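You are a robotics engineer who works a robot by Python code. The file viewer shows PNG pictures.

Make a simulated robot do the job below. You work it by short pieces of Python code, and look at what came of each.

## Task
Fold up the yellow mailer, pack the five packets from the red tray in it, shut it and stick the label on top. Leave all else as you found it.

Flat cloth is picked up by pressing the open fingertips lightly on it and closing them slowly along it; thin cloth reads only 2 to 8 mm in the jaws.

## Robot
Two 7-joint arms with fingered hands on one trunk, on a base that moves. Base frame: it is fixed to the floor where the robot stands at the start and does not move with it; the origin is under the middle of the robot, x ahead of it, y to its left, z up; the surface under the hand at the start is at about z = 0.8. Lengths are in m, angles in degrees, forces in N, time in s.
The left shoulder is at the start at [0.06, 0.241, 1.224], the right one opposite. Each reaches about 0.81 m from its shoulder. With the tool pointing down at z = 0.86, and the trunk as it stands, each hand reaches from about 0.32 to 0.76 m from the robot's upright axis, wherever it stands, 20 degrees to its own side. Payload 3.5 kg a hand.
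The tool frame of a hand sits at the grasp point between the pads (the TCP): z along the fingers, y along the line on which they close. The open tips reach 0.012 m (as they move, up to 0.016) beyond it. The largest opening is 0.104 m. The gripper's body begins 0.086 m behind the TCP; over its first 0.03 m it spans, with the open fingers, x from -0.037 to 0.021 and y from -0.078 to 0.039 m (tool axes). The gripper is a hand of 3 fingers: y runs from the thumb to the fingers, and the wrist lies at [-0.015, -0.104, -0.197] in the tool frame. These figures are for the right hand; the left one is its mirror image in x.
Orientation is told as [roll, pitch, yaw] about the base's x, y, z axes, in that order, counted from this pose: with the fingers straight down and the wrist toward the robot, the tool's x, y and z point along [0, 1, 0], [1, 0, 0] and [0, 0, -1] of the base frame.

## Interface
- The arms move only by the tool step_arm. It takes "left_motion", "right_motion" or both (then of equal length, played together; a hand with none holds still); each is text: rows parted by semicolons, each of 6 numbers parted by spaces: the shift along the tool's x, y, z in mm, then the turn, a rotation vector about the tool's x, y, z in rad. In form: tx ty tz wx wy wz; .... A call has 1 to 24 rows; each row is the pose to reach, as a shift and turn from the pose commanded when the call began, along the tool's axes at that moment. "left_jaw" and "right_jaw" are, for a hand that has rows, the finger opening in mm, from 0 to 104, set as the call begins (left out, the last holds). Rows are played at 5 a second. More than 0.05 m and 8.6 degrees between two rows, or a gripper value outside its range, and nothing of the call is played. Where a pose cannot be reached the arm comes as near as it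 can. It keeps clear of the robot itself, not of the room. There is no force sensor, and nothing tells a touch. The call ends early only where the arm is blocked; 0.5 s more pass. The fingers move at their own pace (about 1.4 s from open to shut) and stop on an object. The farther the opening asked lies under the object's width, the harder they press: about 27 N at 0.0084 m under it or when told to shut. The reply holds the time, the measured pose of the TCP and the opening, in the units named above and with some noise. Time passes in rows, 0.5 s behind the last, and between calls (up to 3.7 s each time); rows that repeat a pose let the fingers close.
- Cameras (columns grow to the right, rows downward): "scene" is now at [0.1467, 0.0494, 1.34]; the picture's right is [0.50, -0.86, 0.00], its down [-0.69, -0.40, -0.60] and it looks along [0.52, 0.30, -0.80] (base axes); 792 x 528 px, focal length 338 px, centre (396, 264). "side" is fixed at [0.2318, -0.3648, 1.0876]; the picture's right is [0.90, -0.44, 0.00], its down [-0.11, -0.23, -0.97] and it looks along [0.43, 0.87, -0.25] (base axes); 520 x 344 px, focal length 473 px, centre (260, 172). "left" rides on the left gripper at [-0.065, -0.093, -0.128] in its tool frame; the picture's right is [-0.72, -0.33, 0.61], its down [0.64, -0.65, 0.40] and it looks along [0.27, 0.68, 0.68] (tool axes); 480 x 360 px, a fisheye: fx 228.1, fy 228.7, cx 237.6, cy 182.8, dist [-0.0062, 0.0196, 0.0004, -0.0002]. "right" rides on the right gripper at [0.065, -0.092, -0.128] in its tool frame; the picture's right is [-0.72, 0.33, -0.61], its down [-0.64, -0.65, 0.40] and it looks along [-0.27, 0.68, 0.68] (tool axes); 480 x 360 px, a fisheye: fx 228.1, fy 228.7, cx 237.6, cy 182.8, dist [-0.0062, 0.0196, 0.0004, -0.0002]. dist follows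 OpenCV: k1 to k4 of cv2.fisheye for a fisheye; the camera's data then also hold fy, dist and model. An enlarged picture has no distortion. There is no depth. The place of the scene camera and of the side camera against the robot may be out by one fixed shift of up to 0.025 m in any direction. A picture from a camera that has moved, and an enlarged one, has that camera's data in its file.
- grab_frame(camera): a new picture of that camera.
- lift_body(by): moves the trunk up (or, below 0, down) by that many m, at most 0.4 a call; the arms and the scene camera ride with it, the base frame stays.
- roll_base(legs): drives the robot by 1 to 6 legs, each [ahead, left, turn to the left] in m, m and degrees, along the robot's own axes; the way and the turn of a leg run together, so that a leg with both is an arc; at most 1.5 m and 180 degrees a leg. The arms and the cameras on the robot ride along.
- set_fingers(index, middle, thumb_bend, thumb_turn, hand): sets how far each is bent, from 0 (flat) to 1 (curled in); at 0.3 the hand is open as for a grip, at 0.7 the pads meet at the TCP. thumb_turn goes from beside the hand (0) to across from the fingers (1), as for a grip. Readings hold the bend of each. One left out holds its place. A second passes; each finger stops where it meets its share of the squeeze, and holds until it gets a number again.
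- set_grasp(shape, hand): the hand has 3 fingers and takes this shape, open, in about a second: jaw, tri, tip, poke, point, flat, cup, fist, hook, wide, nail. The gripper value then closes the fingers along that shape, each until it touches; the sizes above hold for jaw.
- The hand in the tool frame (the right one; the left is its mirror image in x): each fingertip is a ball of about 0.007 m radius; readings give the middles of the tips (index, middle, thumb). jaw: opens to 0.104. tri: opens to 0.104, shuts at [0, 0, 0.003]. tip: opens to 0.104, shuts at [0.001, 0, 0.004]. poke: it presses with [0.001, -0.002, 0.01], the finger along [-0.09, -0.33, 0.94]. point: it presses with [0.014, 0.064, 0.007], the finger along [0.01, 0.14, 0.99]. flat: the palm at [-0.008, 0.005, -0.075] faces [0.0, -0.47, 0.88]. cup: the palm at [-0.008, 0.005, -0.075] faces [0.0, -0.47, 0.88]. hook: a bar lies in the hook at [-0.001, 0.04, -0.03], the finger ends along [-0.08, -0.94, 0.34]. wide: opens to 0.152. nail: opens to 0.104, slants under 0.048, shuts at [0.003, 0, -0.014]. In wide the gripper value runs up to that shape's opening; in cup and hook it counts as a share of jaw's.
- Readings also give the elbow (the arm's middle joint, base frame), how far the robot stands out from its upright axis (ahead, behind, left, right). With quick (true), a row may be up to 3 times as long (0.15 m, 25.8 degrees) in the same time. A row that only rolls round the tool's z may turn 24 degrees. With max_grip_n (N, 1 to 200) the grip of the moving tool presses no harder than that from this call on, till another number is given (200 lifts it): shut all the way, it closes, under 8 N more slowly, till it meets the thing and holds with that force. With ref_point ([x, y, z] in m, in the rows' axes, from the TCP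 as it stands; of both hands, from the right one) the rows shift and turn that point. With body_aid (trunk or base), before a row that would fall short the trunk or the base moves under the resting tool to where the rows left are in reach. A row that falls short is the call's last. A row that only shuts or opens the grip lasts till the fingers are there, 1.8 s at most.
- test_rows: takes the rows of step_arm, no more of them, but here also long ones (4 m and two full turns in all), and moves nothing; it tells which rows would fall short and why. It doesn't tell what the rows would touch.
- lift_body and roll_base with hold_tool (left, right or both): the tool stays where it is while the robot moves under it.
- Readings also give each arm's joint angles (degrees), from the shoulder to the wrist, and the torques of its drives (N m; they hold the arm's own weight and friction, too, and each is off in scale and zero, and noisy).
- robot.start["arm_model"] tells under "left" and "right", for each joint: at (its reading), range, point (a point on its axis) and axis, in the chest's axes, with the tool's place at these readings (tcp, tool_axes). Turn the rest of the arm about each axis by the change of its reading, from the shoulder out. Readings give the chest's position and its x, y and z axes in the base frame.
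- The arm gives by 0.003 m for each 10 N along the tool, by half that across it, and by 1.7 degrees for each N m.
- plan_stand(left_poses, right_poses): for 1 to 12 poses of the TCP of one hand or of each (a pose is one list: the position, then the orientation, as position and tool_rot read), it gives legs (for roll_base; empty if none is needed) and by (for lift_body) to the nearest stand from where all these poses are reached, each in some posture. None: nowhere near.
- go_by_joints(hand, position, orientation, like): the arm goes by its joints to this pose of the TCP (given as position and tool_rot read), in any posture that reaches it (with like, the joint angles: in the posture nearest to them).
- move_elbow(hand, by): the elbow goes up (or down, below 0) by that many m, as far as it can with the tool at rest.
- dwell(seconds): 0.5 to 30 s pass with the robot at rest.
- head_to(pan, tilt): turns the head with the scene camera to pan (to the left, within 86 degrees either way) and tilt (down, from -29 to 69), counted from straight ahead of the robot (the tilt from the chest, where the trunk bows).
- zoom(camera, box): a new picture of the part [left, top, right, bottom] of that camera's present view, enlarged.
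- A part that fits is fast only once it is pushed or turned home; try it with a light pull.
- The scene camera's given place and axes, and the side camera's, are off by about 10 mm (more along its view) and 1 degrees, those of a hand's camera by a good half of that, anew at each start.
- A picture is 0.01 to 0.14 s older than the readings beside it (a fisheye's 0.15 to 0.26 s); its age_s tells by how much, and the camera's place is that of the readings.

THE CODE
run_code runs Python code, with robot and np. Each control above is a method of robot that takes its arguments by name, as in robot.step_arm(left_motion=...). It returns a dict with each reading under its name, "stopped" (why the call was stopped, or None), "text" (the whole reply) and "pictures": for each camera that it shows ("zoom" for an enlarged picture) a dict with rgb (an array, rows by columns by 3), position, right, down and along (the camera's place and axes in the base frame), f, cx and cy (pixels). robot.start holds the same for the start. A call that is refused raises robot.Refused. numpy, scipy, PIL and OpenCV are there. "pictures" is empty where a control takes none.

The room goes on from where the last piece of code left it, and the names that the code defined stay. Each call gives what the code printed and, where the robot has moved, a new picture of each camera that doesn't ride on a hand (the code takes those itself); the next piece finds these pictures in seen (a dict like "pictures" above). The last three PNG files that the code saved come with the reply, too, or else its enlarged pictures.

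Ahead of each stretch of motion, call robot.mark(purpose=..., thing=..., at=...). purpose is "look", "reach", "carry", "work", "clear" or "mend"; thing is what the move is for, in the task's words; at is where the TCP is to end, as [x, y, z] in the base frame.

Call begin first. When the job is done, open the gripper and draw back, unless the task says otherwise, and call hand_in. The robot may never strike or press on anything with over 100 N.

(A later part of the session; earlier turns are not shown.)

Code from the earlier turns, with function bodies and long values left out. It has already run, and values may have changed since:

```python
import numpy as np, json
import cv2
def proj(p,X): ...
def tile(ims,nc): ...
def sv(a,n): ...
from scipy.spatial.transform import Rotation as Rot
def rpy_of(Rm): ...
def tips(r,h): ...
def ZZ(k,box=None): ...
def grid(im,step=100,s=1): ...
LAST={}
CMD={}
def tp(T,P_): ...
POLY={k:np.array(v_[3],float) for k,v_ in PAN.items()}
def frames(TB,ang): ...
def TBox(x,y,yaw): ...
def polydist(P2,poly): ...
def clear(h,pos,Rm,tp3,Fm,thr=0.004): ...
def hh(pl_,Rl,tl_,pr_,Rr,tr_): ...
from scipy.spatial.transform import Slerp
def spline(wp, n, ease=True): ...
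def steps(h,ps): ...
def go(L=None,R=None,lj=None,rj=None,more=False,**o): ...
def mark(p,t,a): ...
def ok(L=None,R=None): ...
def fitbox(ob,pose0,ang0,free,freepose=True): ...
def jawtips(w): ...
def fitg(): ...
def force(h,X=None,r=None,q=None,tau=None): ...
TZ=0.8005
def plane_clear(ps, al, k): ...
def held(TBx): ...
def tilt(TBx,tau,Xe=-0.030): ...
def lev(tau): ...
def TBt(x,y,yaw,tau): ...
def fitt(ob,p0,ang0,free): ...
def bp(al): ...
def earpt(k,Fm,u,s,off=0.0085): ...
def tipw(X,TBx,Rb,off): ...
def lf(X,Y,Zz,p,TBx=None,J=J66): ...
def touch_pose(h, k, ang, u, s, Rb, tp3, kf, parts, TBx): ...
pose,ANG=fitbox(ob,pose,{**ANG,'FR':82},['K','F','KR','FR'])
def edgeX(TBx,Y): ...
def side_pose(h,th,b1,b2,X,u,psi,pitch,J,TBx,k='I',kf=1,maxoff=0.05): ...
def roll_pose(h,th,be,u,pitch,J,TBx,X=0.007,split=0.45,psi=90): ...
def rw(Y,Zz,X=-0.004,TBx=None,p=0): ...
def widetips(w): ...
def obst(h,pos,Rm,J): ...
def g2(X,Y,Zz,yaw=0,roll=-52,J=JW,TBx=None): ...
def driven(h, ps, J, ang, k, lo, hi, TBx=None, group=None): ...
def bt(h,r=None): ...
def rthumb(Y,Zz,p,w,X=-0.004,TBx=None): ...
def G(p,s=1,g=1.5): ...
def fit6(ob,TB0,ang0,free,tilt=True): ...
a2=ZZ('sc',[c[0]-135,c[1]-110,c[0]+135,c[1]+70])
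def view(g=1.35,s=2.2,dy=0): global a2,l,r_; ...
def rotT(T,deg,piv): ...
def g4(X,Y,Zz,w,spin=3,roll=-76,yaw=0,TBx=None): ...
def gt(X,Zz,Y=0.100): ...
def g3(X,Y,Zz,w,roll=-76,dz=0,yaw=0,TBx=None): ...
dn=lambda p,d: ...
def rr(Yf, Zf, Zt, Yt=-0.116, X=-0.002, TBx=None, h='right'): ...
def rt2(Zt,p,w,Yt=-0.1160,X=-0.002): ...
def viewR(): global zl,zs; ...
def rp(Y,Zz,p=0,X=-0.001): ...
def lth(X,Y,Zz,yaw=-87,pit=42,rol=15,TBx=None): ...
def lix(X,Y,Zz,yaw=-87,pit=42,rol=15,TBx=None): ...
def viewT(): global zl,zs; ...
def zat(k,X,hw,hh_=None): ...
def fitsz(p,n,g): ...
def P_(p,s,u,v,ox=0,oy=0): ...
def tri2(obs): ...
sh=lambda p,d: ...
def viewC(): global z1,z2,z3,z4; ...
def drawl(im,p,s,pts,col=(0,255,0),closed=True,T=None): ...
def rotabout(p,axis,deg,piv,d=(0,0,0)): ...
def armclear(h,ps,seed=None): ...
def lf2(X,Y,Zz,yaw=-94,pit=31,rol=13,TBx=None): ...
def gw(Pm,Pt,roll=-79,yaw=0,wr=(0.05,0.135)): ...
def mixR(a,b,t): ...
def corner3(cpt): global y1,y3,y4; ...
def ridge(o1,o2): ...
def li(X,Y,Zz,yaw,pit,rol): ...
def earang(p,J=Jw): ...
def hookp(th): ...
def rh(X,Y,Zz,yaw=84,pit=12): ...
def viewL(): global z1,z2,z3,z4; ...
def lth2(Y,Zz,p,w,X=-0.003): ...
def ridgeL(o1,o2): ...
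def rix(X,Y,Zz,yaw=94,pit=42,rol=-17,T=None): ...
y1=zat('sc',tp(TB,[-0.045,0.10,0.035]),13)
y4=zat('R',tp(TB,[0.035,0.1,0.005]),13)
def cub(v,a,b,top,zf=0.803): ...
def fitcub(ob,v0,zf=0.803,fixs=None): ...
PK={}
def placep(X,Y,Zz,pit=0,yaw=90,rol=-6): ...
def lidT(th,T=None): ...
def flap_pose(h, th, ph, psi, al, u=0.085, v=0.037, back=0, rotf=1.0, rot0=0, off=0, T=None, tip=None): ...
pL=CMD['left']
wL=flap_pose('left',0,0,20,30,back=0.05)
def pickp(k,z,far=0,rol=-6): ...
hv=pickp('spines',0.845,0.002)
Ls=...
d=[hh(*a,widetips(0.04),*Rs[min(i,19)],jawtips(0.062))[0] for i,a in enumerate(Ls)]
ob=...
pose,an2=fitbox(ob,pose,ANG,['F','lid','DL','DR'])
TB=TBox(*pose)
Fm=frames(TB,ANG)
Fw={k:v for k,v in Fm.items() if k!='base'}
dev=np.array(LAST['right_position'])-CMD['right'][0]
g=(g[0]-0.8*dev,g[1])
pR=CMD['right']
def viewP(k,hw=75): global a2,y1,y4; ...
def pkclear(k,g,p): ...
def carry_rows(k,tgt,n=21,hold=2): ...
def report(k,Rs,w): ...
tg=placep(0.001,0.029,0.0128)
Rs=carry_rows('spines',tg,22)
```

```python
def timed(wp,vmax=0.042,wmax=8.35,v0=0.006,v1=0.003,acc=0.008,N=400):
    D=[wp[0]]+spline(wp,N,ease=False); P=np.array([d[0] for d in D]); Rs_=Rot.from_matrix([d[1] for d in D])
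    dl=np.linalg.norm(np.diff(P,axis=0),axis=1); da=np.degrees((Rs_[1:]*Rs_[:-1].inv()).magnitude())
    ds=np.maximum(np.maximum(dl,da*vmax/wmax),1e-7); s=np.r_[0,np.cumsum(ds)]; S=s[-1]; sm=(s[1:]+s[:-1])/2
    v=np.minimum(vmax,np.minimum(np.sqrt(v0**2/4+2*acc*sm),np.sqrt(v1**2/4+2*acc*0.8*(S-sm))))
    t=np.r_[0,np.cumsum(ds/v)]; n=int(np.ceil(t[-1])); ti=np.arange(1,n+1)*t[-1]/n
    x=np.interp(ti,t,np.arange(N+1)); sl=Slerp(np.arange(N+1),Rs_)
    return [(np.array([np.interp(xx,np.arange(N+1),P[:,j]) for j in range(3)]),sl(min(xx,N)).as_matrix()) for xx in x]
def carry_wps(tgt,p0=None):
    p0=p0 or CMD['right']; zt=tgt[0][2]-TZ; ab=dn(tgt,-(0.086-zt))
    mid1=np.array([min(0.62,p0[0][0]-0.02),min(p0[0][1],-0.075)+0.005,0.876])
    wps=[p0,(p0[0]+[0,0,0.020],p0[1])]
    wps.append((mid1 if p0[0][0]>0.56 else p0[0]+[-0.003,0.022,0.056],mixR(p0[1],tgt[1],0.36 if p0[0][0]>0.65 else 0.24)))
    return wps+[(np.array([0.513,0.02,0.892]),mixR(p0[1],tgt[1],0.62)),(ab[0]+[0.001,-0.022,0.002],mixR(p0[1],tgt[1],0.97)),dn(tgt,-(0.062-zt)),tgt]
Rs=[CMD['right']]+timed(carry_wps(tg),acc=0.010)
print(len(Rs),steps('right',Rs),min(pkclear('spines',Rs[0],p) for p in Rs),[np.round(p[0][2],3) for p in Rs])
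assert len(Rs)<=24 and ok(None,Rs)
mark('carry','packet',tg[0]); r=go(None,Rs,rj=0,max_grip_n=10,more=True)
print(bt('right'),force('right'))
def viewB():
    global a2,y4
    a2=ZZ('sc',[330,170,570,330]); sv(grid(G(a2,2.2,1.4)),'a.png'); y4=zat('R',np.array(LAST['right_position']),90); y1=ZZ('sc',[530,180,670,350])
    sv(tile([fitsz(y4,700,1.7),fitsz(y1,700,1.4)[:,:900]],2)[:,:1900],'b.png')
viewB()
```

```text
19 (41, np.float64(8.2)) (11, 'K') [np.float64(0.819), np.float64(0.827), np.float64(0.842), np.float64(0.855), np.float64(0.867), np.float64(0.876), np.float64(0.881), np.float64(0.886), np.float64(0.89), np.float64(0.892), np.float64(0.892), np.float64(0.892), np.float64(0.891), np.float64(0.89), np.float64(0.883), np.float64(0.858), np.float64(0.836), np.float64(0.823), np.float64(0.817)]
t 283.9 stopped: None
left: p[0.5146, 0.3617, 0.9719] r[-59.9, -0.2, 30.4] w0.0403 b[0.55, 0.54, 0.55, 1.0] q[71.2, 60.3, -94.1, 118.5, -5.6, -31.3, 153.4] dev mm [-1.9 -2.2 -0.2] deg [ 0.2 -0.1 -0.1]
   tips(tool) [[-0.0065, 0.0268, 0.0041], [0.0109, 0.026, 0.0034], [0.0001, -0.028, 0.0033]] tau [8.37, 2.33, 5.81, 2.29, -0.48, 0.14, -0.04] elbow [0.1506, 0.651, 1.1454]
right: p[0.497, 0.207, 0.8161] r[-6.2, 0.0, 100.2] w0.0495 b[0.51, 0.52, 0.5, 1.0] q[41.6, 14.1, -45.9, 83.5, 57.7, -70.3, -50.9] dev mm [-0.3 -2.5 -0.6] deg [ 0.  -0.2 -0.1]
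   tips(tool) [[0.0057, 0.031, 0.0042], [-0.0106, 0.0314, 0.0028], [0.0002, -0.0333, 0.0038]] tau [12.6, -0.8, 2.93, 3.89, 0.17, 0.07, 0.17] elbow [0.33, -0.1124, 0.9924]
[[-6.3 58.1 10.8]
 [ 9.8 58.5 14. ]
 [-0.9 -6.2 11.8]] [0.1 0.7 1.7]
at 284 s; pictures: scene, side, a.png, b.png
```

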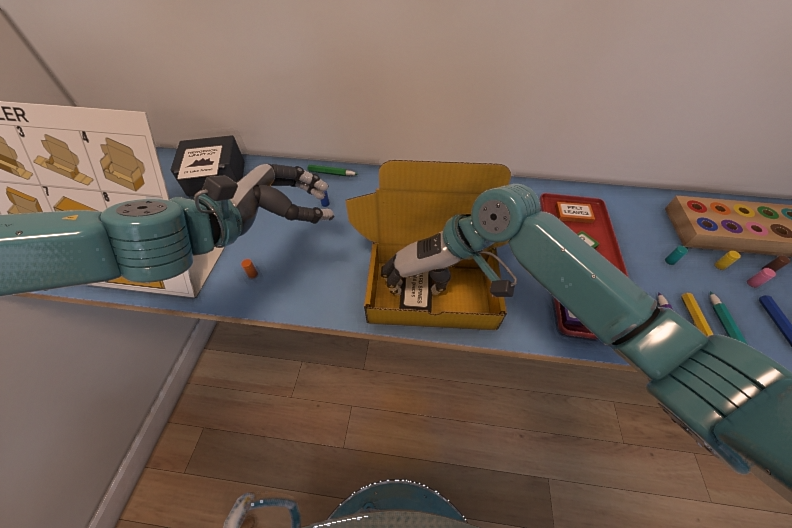

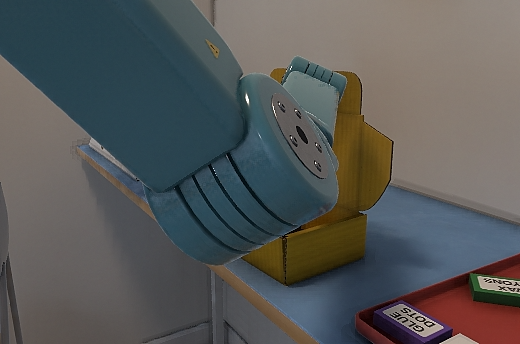

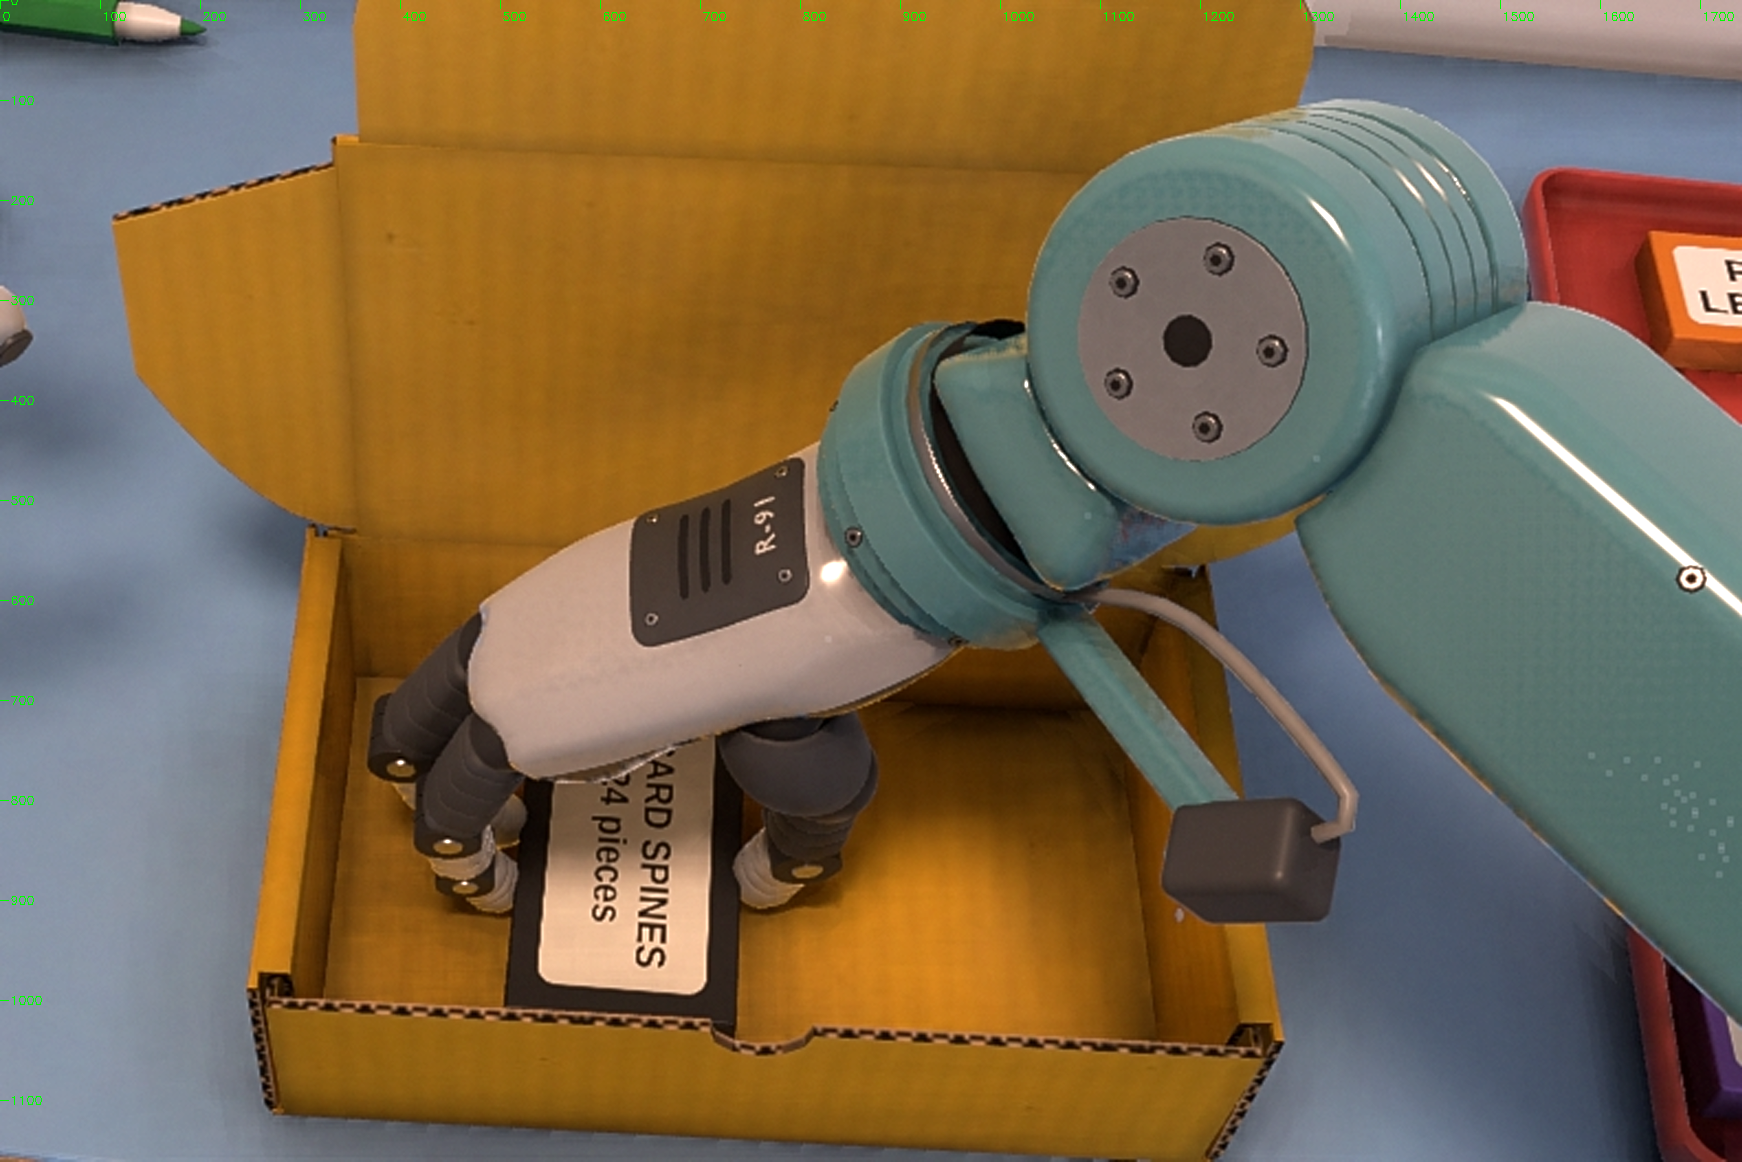

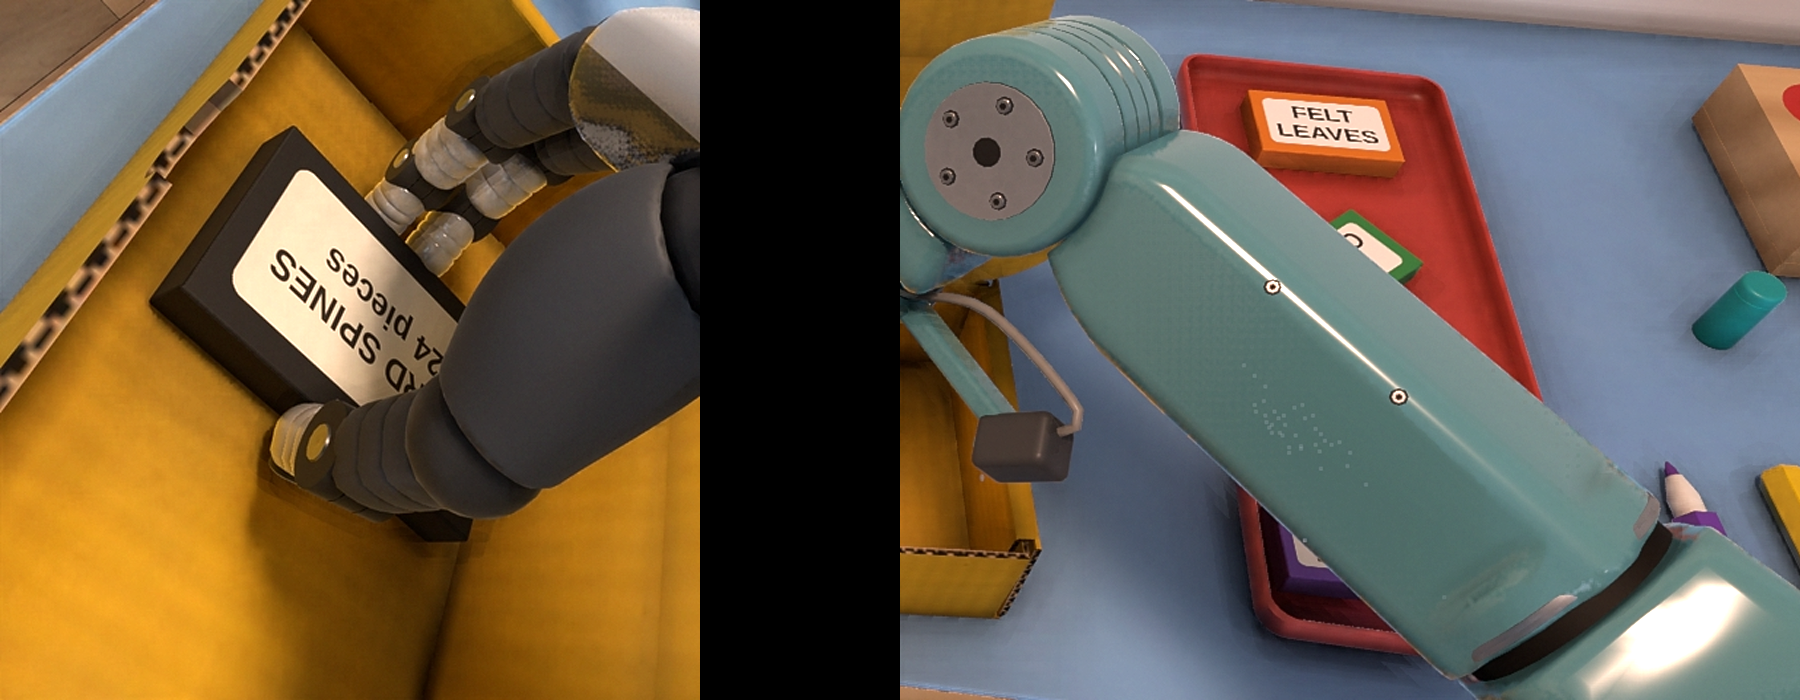

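```python
BIAS=np.array([-0.001,-0.0028,-0.0014])
def pickc(k,far=0,z=0.8137):
    g=pickp(k,z,far); return (g[0]-BIAS,g[1])
def fetch_rows(g):
    wp=carry_wps(CMD['right'],g)[::-1]; wp[-2]=(g[0]+[0,0,0.022],g[1])
    return [CMD['right']]+timed(wp,acc=0.010)
def fetch(k,w,far=0,z=0.8137):
    g=pickc(k,far,z); Rs=fetch_rows(g)
    bad=[(i,c_) for i,p in enumerate(Rs) for c_ in [[s for s in clear('right',*p,jawtips(w/1000),Fw,0.004) if not s.startswith('table')]] if c_]
    print(len(Rs),steps('right',Rs),bad)
    assert len(Rs)<=24 and ok(None,Rs)
    mark('reach','packet',g[0]); r=go(None,Rs,rj=w,more=True); print(np.round(tips(LAST,'right'),4),force('right'))
    viewP(k); a=ZZ('sc',[330,170,570,330]); globals()['a2']=a; sv(grid(G(a,2.2,1.4)),'a.png')
fetch('cray',61,z=0.8132)
```

```text
18 (41, np.float64(7.0)) []
t 288.7 stopped: None
left: p[0.5148, 0.3617, 0.9718] r[-59.9, -0.2, 30.4] w0.0403 b[0.55, 0.54, 0.55, 1.0] q[71.2, 60.3, -94.1, 118.6, -5.5, -31.3, 153.4] dev mm [-1.7 -2.2 -0.3] deg [ 0.2 -0.1 -0.1]
   tips(tool) [[-0.0065, 0.0268, 0.0041], [0.0109, 0.026, 0.0034], [0.0001, -0.028, 0.0033]] tau [8.55, 2.52, 5.51, 2.4, -0.45, 0.12, -0.11] elbow [0.1506, 0.651, 1.1454]
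right: p[0.6636, -0.0711, 0.8175] r[-6.0, 0.3, 47.9] w0.0615 b[0.46, 0.47, 0.47, 0.99] q[38.3, 34.1, -23.7, 72.1, 54.9, -59.1, -34.0] dev mm [ 0.5 -2.3 -0.5] deg [-0.2  0.2 -0. ]
   tips(tool) [[0.0065, 0.0379, 0.003], [-0.0108, 0.0382, 0.0044], [-0.0001, -0.0381, 0.0029]] tau [13.49, 4.83, 3.55, 4.78, 0.15, 0.53, 0.21] elbow [0.3205, -0.2178, 1.0232]
[[ 0.6844 -0.0389  0.8136]
 [ 0.6975 -0.0503  0.8141]
 [ 0.6383 -0.0996  0.8148]] [-0.5 -1.   0.5]
at 289 s; pictures: scene, side, b.png, a.png
```

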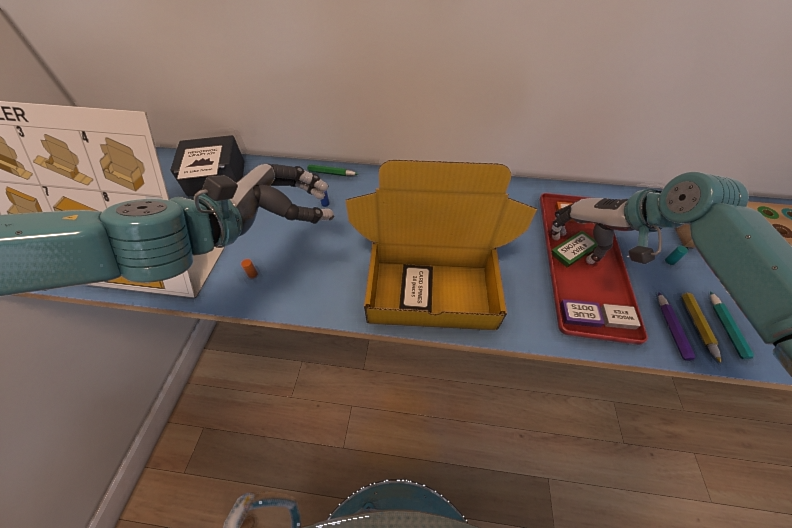

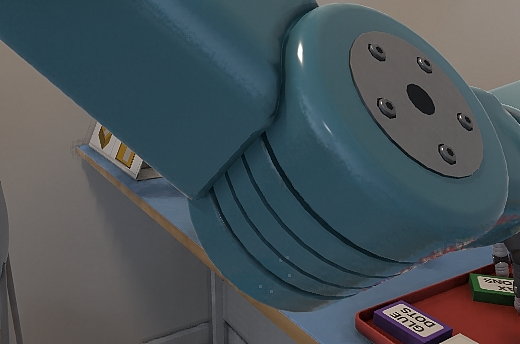

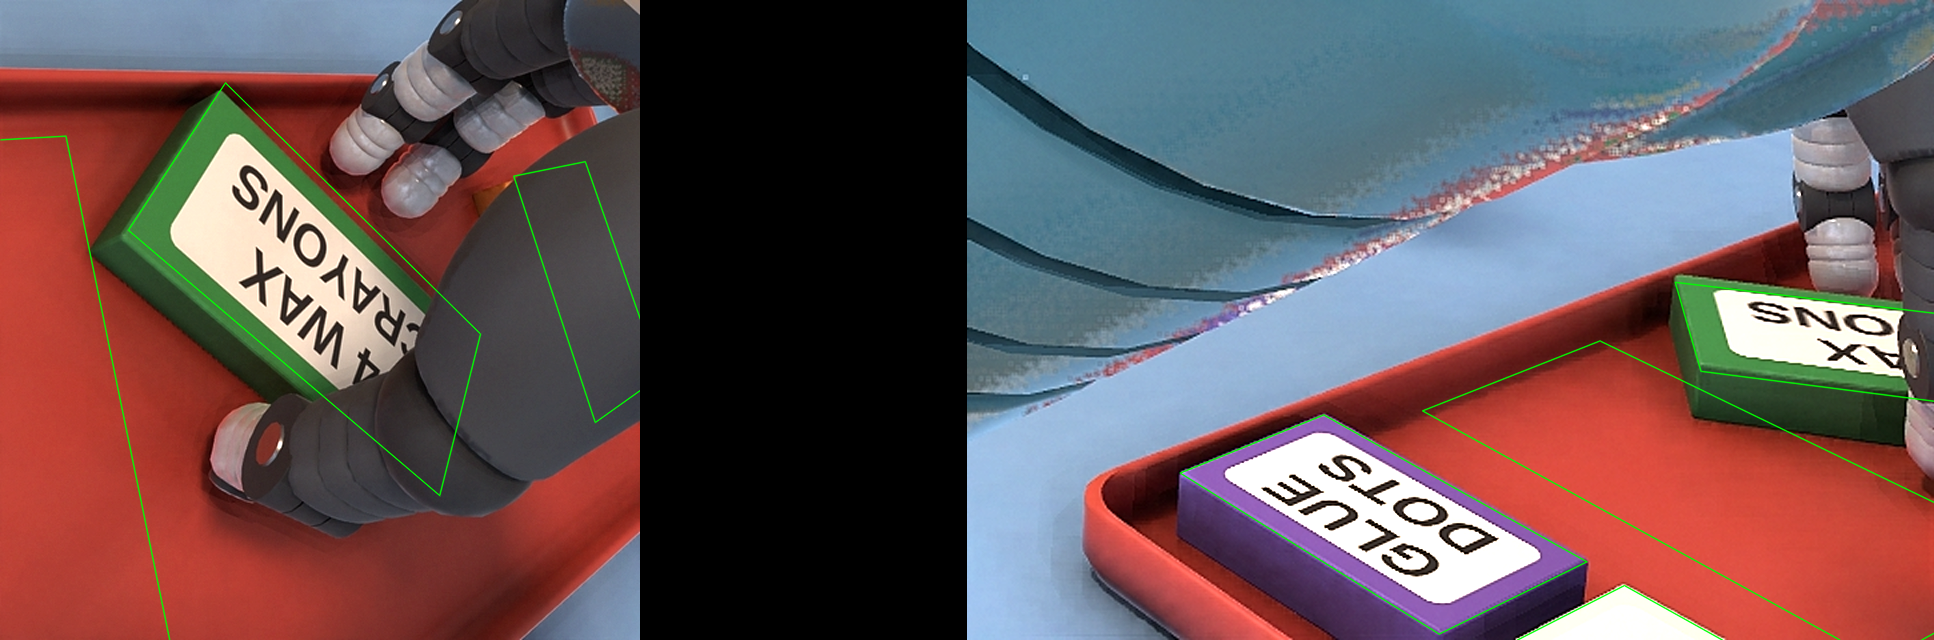

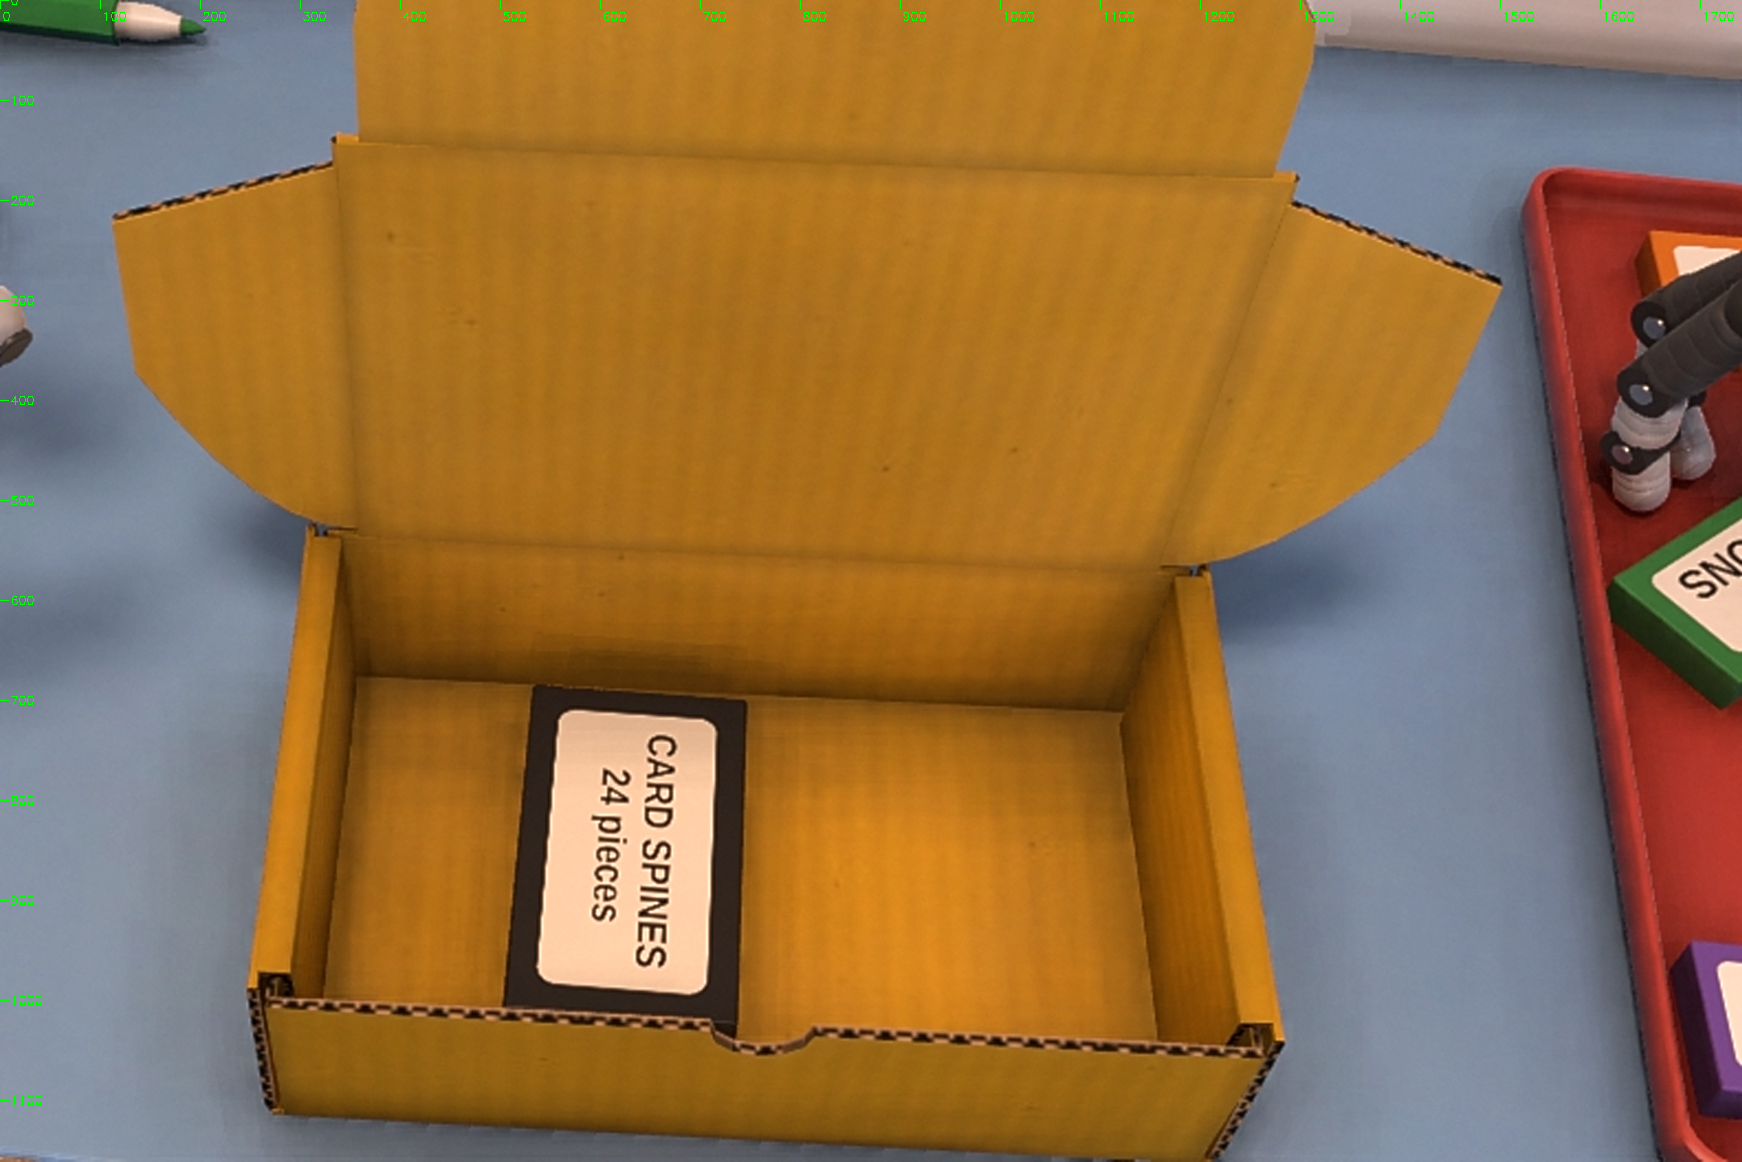

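```python
def carry(k,tg,lower=0.0):
    p0=dn(CMD['right'],lower); Rs=([p0,p0] if lower else [p0])+timed(carry_wps(tg,p0),acc=0.010)
    w=PK[k][4]
    bad=[(i,c_) for i,p in enumerate(Rs) for c_ in [[s for s in clear('right',*p,jawtips(w),Fw,0.004) if not s.startswith('table')]] if c_]
    print(len(Rs),steps('right',Rs),min(pkclear(k,Rs[0],p) for p in Rs),bad)
    assert len(Rs)<=24 and ok(None,Rs)
    mark('carry','packet',tg[0]); r=go(None,Rs,rj=0,max_grip_n=10,more=True); print(bt('right'),force('right')); viewB()
carry('cray',placep(0.002,-0.0385,0.0118),0.0015)
```

```text
17 (42, np.float64(7.4)) (14, 'K') []
t 292.5 stopped: None
left: p[0.5155, 0.3607, 0.9727] r[-59.9, -0.3, 30.4] w0.0403 b[0.55, 0.54, 0.55, 1.0] q[71.2, 60.3, -94.1, 118.6, -5.5, -31.4, 153.4] dev mm [-1.  -3.2  0.6] deg [ 0.2 -0.2 -0.1]
   tips(tool) [[-0.0065, 0.0268, 0.0041], [0.0109, 0.026, 0.0034], [0.0001, -0.028, 0.0033]] tau [8.4, 2.27, 6.01, 2.02, -0.49, 0.11, -0.05] elbow [0.1506, 0.651, 1.1454]
right: p[0.5094, 0.1412, 0.815] r[-5.9, 0.0, 100.2] w0.0002 b[0.71, 0.71, 0.7, 1.0] q[39.4, 22.9, -42.1, 87.1, 64.3, -71.7, -56.4] dev mm [-0.9 -2.1 -0.7] deg [-0.   0.1 -0.1]
   tips(tool) [[0.0062, 0.0026, 0.0037], [-0.0106, 0.0021, 0.0031], [-0.0007, -0.0056, 0.0019]] tau [11.18, 1.54, 2.8, 3.77, -0.19, 0.3, 0.07] elbow [0.3288, -0.1558, 0.9974]
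[[ -6.4 -37.3  10.2]
 [ 10.3 -37.8  12.5]
 [  0.3 -45.5  12.7]] [-1.2 -0.7  4.4]
at 293 s; pictures: scene, side, a.png, b.png
```

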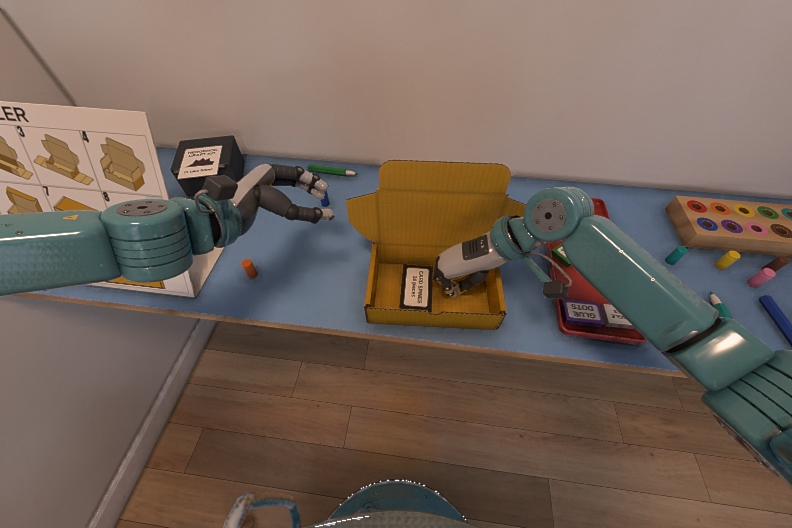

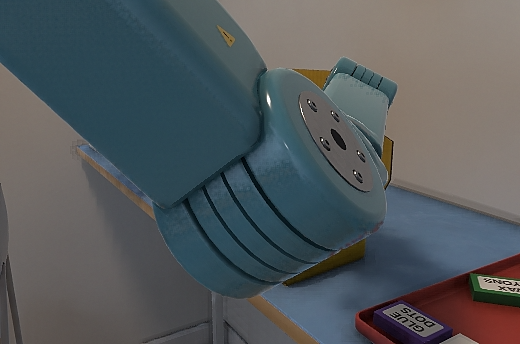

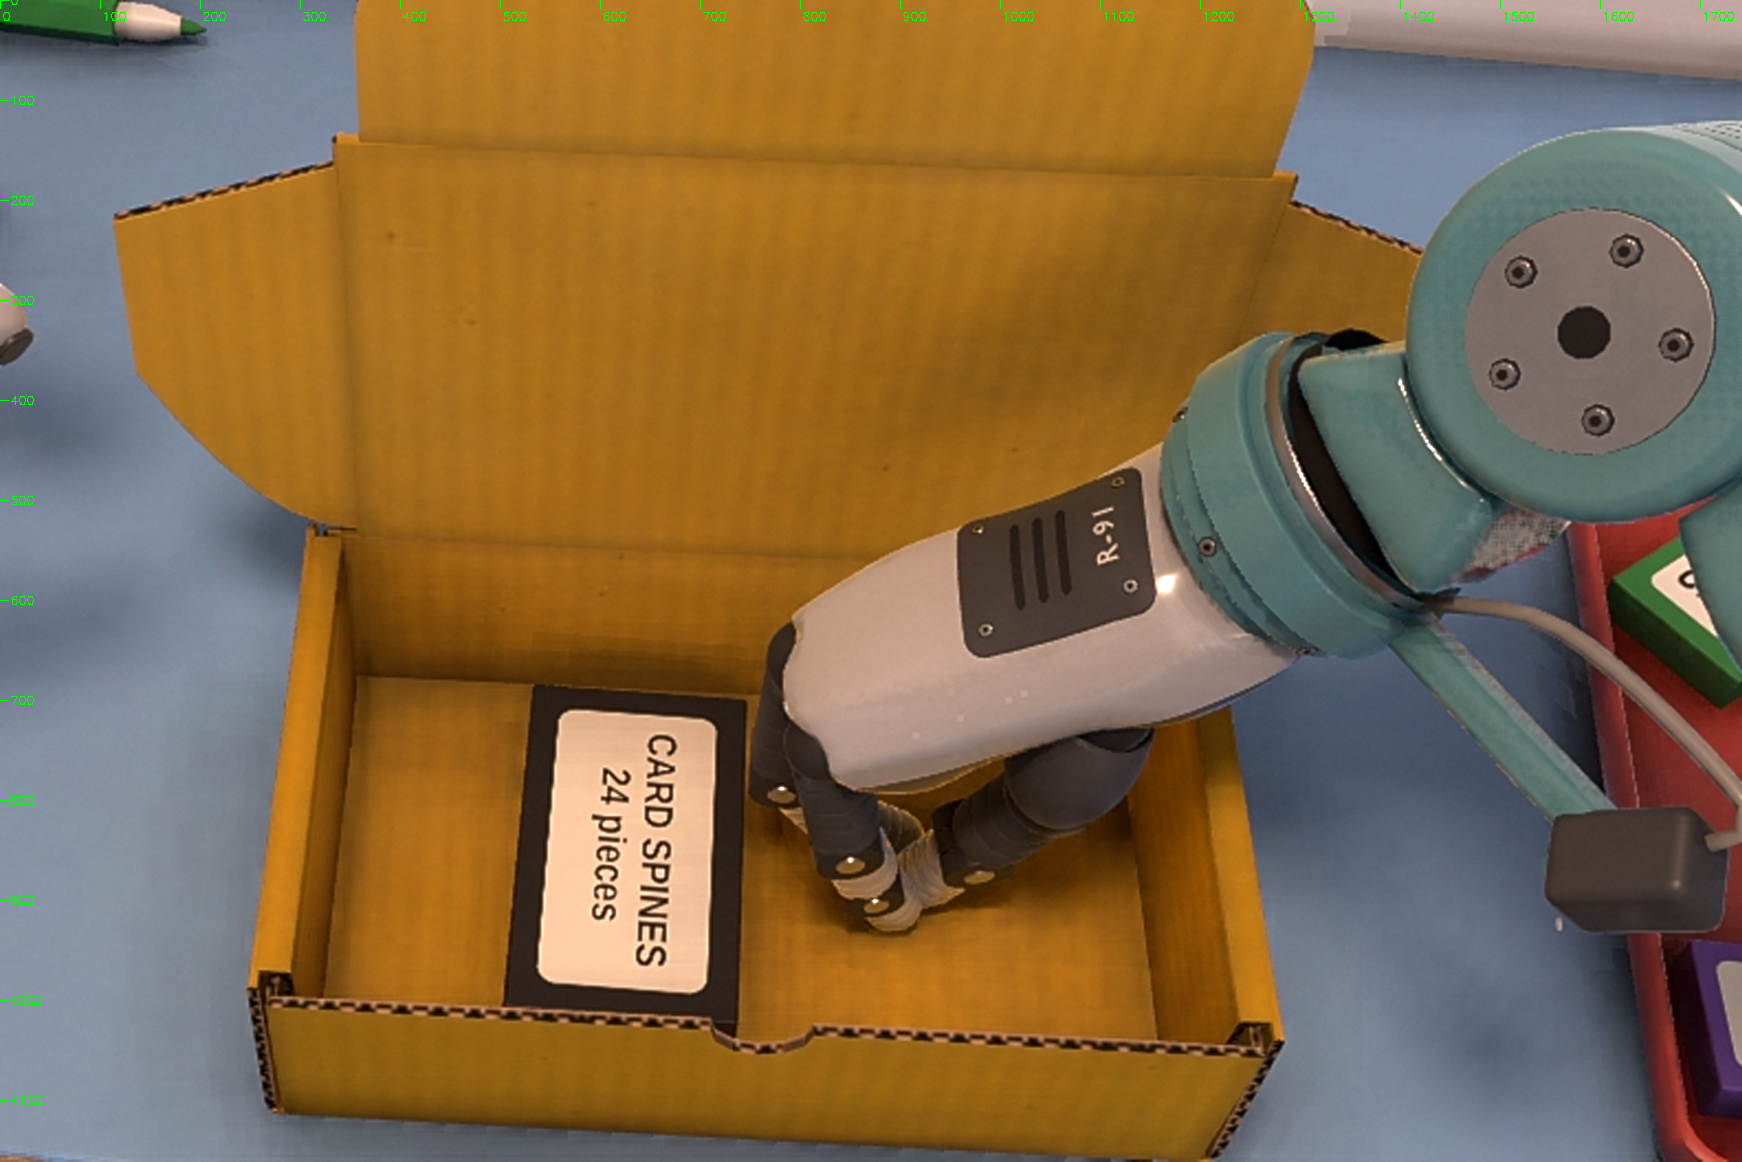

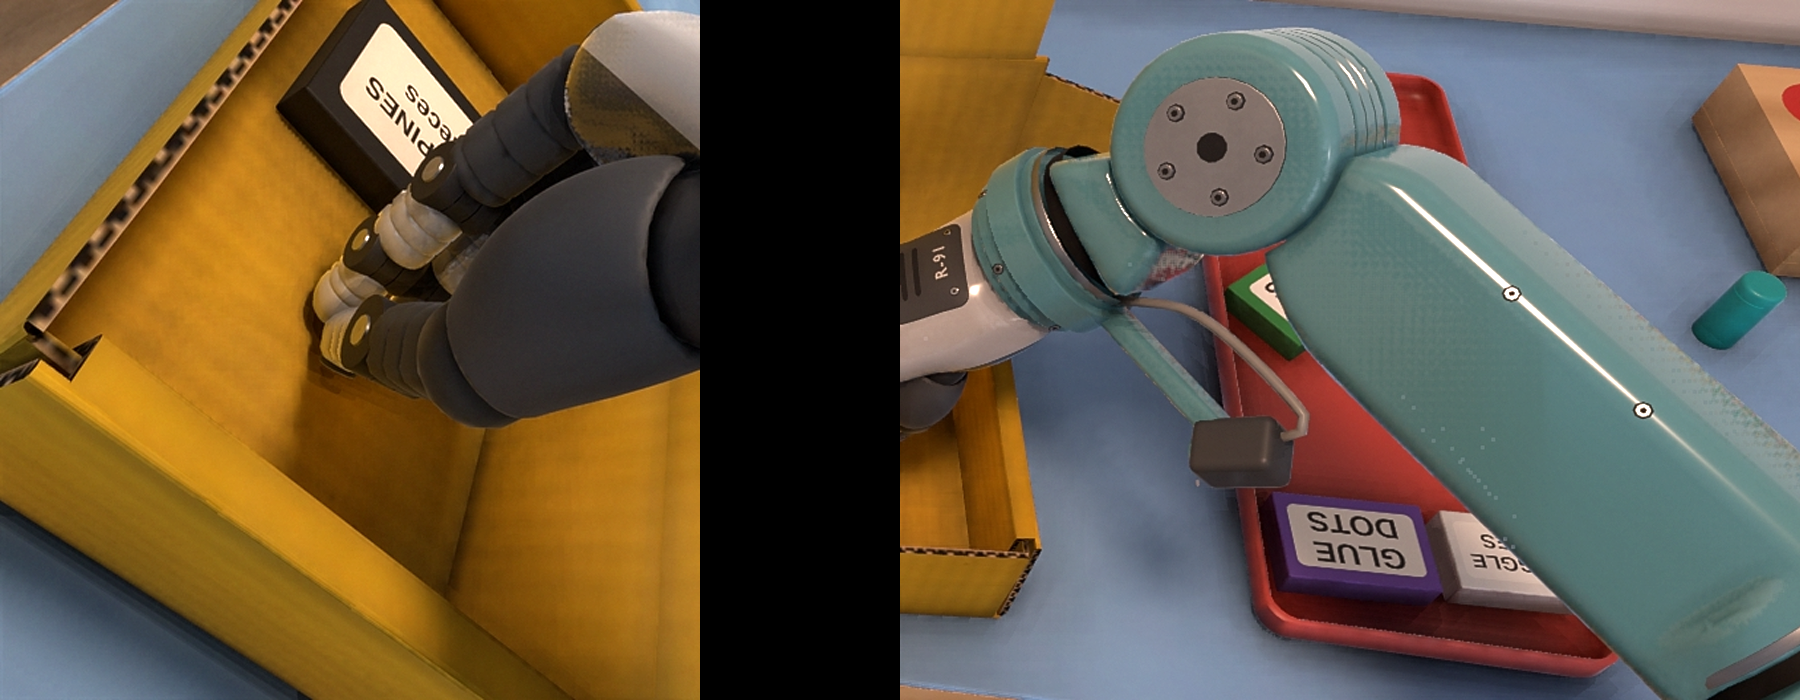

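```python
def fetch(k,w,far=0,z=0.8137,purpose='reach',hold=True):
    g=pickc(k,far,z); Rs=fetch_rows(g)
    if not hold: Rs=Rs[1:]
    bad=[(i,c_) for i,p in enumerate(Rs) for c_ in [[s for s in clear('right',*p,jawtips(w/1000),Fw,0.003) if not s.startswith('table')]] if c_]
    print(len(Rs),steps('right',Rs),bad)
    assert len(Rs)<=24 and ok(None,Rs)
    mark(purpose,'packet',g[0]); r=go(None,Rs,rj=w,more=True); print(np.round(tips(LAST,'right'),4),force('right'))
    viewP(k); a=ZZ('sc',[330,170,570,330]); globals()['a2']=a; sv(grid(G(a,2.2,1.4)),'a.png')
fetch('cray',52,far=-0.001,z=0.8120,purpose='mend',hold=False)
```

```text
15 (42, np.float64(7.4)) []
t 296.1 stopped: None
left: p[0.5158, 0.3607, 0.9725] r[-59.9, -0.2, 30.4] w0.0403 b[0.55, 0.54, 0.55, 1.0] q[71.3, 60.3, -94.1, 118.7, -5.4, -31.4, 153.4] dev mm [-0.7 -3.2  0.4] deg [ 0.2 -0.1 -0.1]
   tips(tool) [[-0.0065, 0.0268, 0.0041], [0.0109, 0.026, 0.0034], [0.0001, -0.028, 0.0033]] tau [8.34, 2.12, 5.64, 2.28, -0.41, 0.11, -0.07] elbow [0.1506, 0.651, 1.1454]
right: p[0.6627, -0.072, 0.8173] r[-6.1, -0.3, 47.8] w0.0518 b[0.5, 0.5, 0.5, 1.0] q[37.8, 34.7, -24.1, 72.8, 55.4, -58.1, -33.7] dev mm [ 0.3 -2.4  0.5] deg [ 0.2 -0.3 -0.1]
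   tips(tool) [[0.0059, 0.0331, 0.0035], [-0.0113, 0.033, 0.0043], [0.0002, -0.0336, 0.0029]] tau [11.91, 4.51, 3.43, 3.51, 0.15, 0.15, 0.05] elbow [0.3189, -0.2213, 1.0222]
[[ 0.6809 -0.0438  0.8134]
 [ 0.6935 -0.0554  0.8144]
 [ 0.6402 -0.097   0.8142]] [-0.2 -0.8  3.4]
at 296 s; pictures: scene, side, b.png, a.png
```

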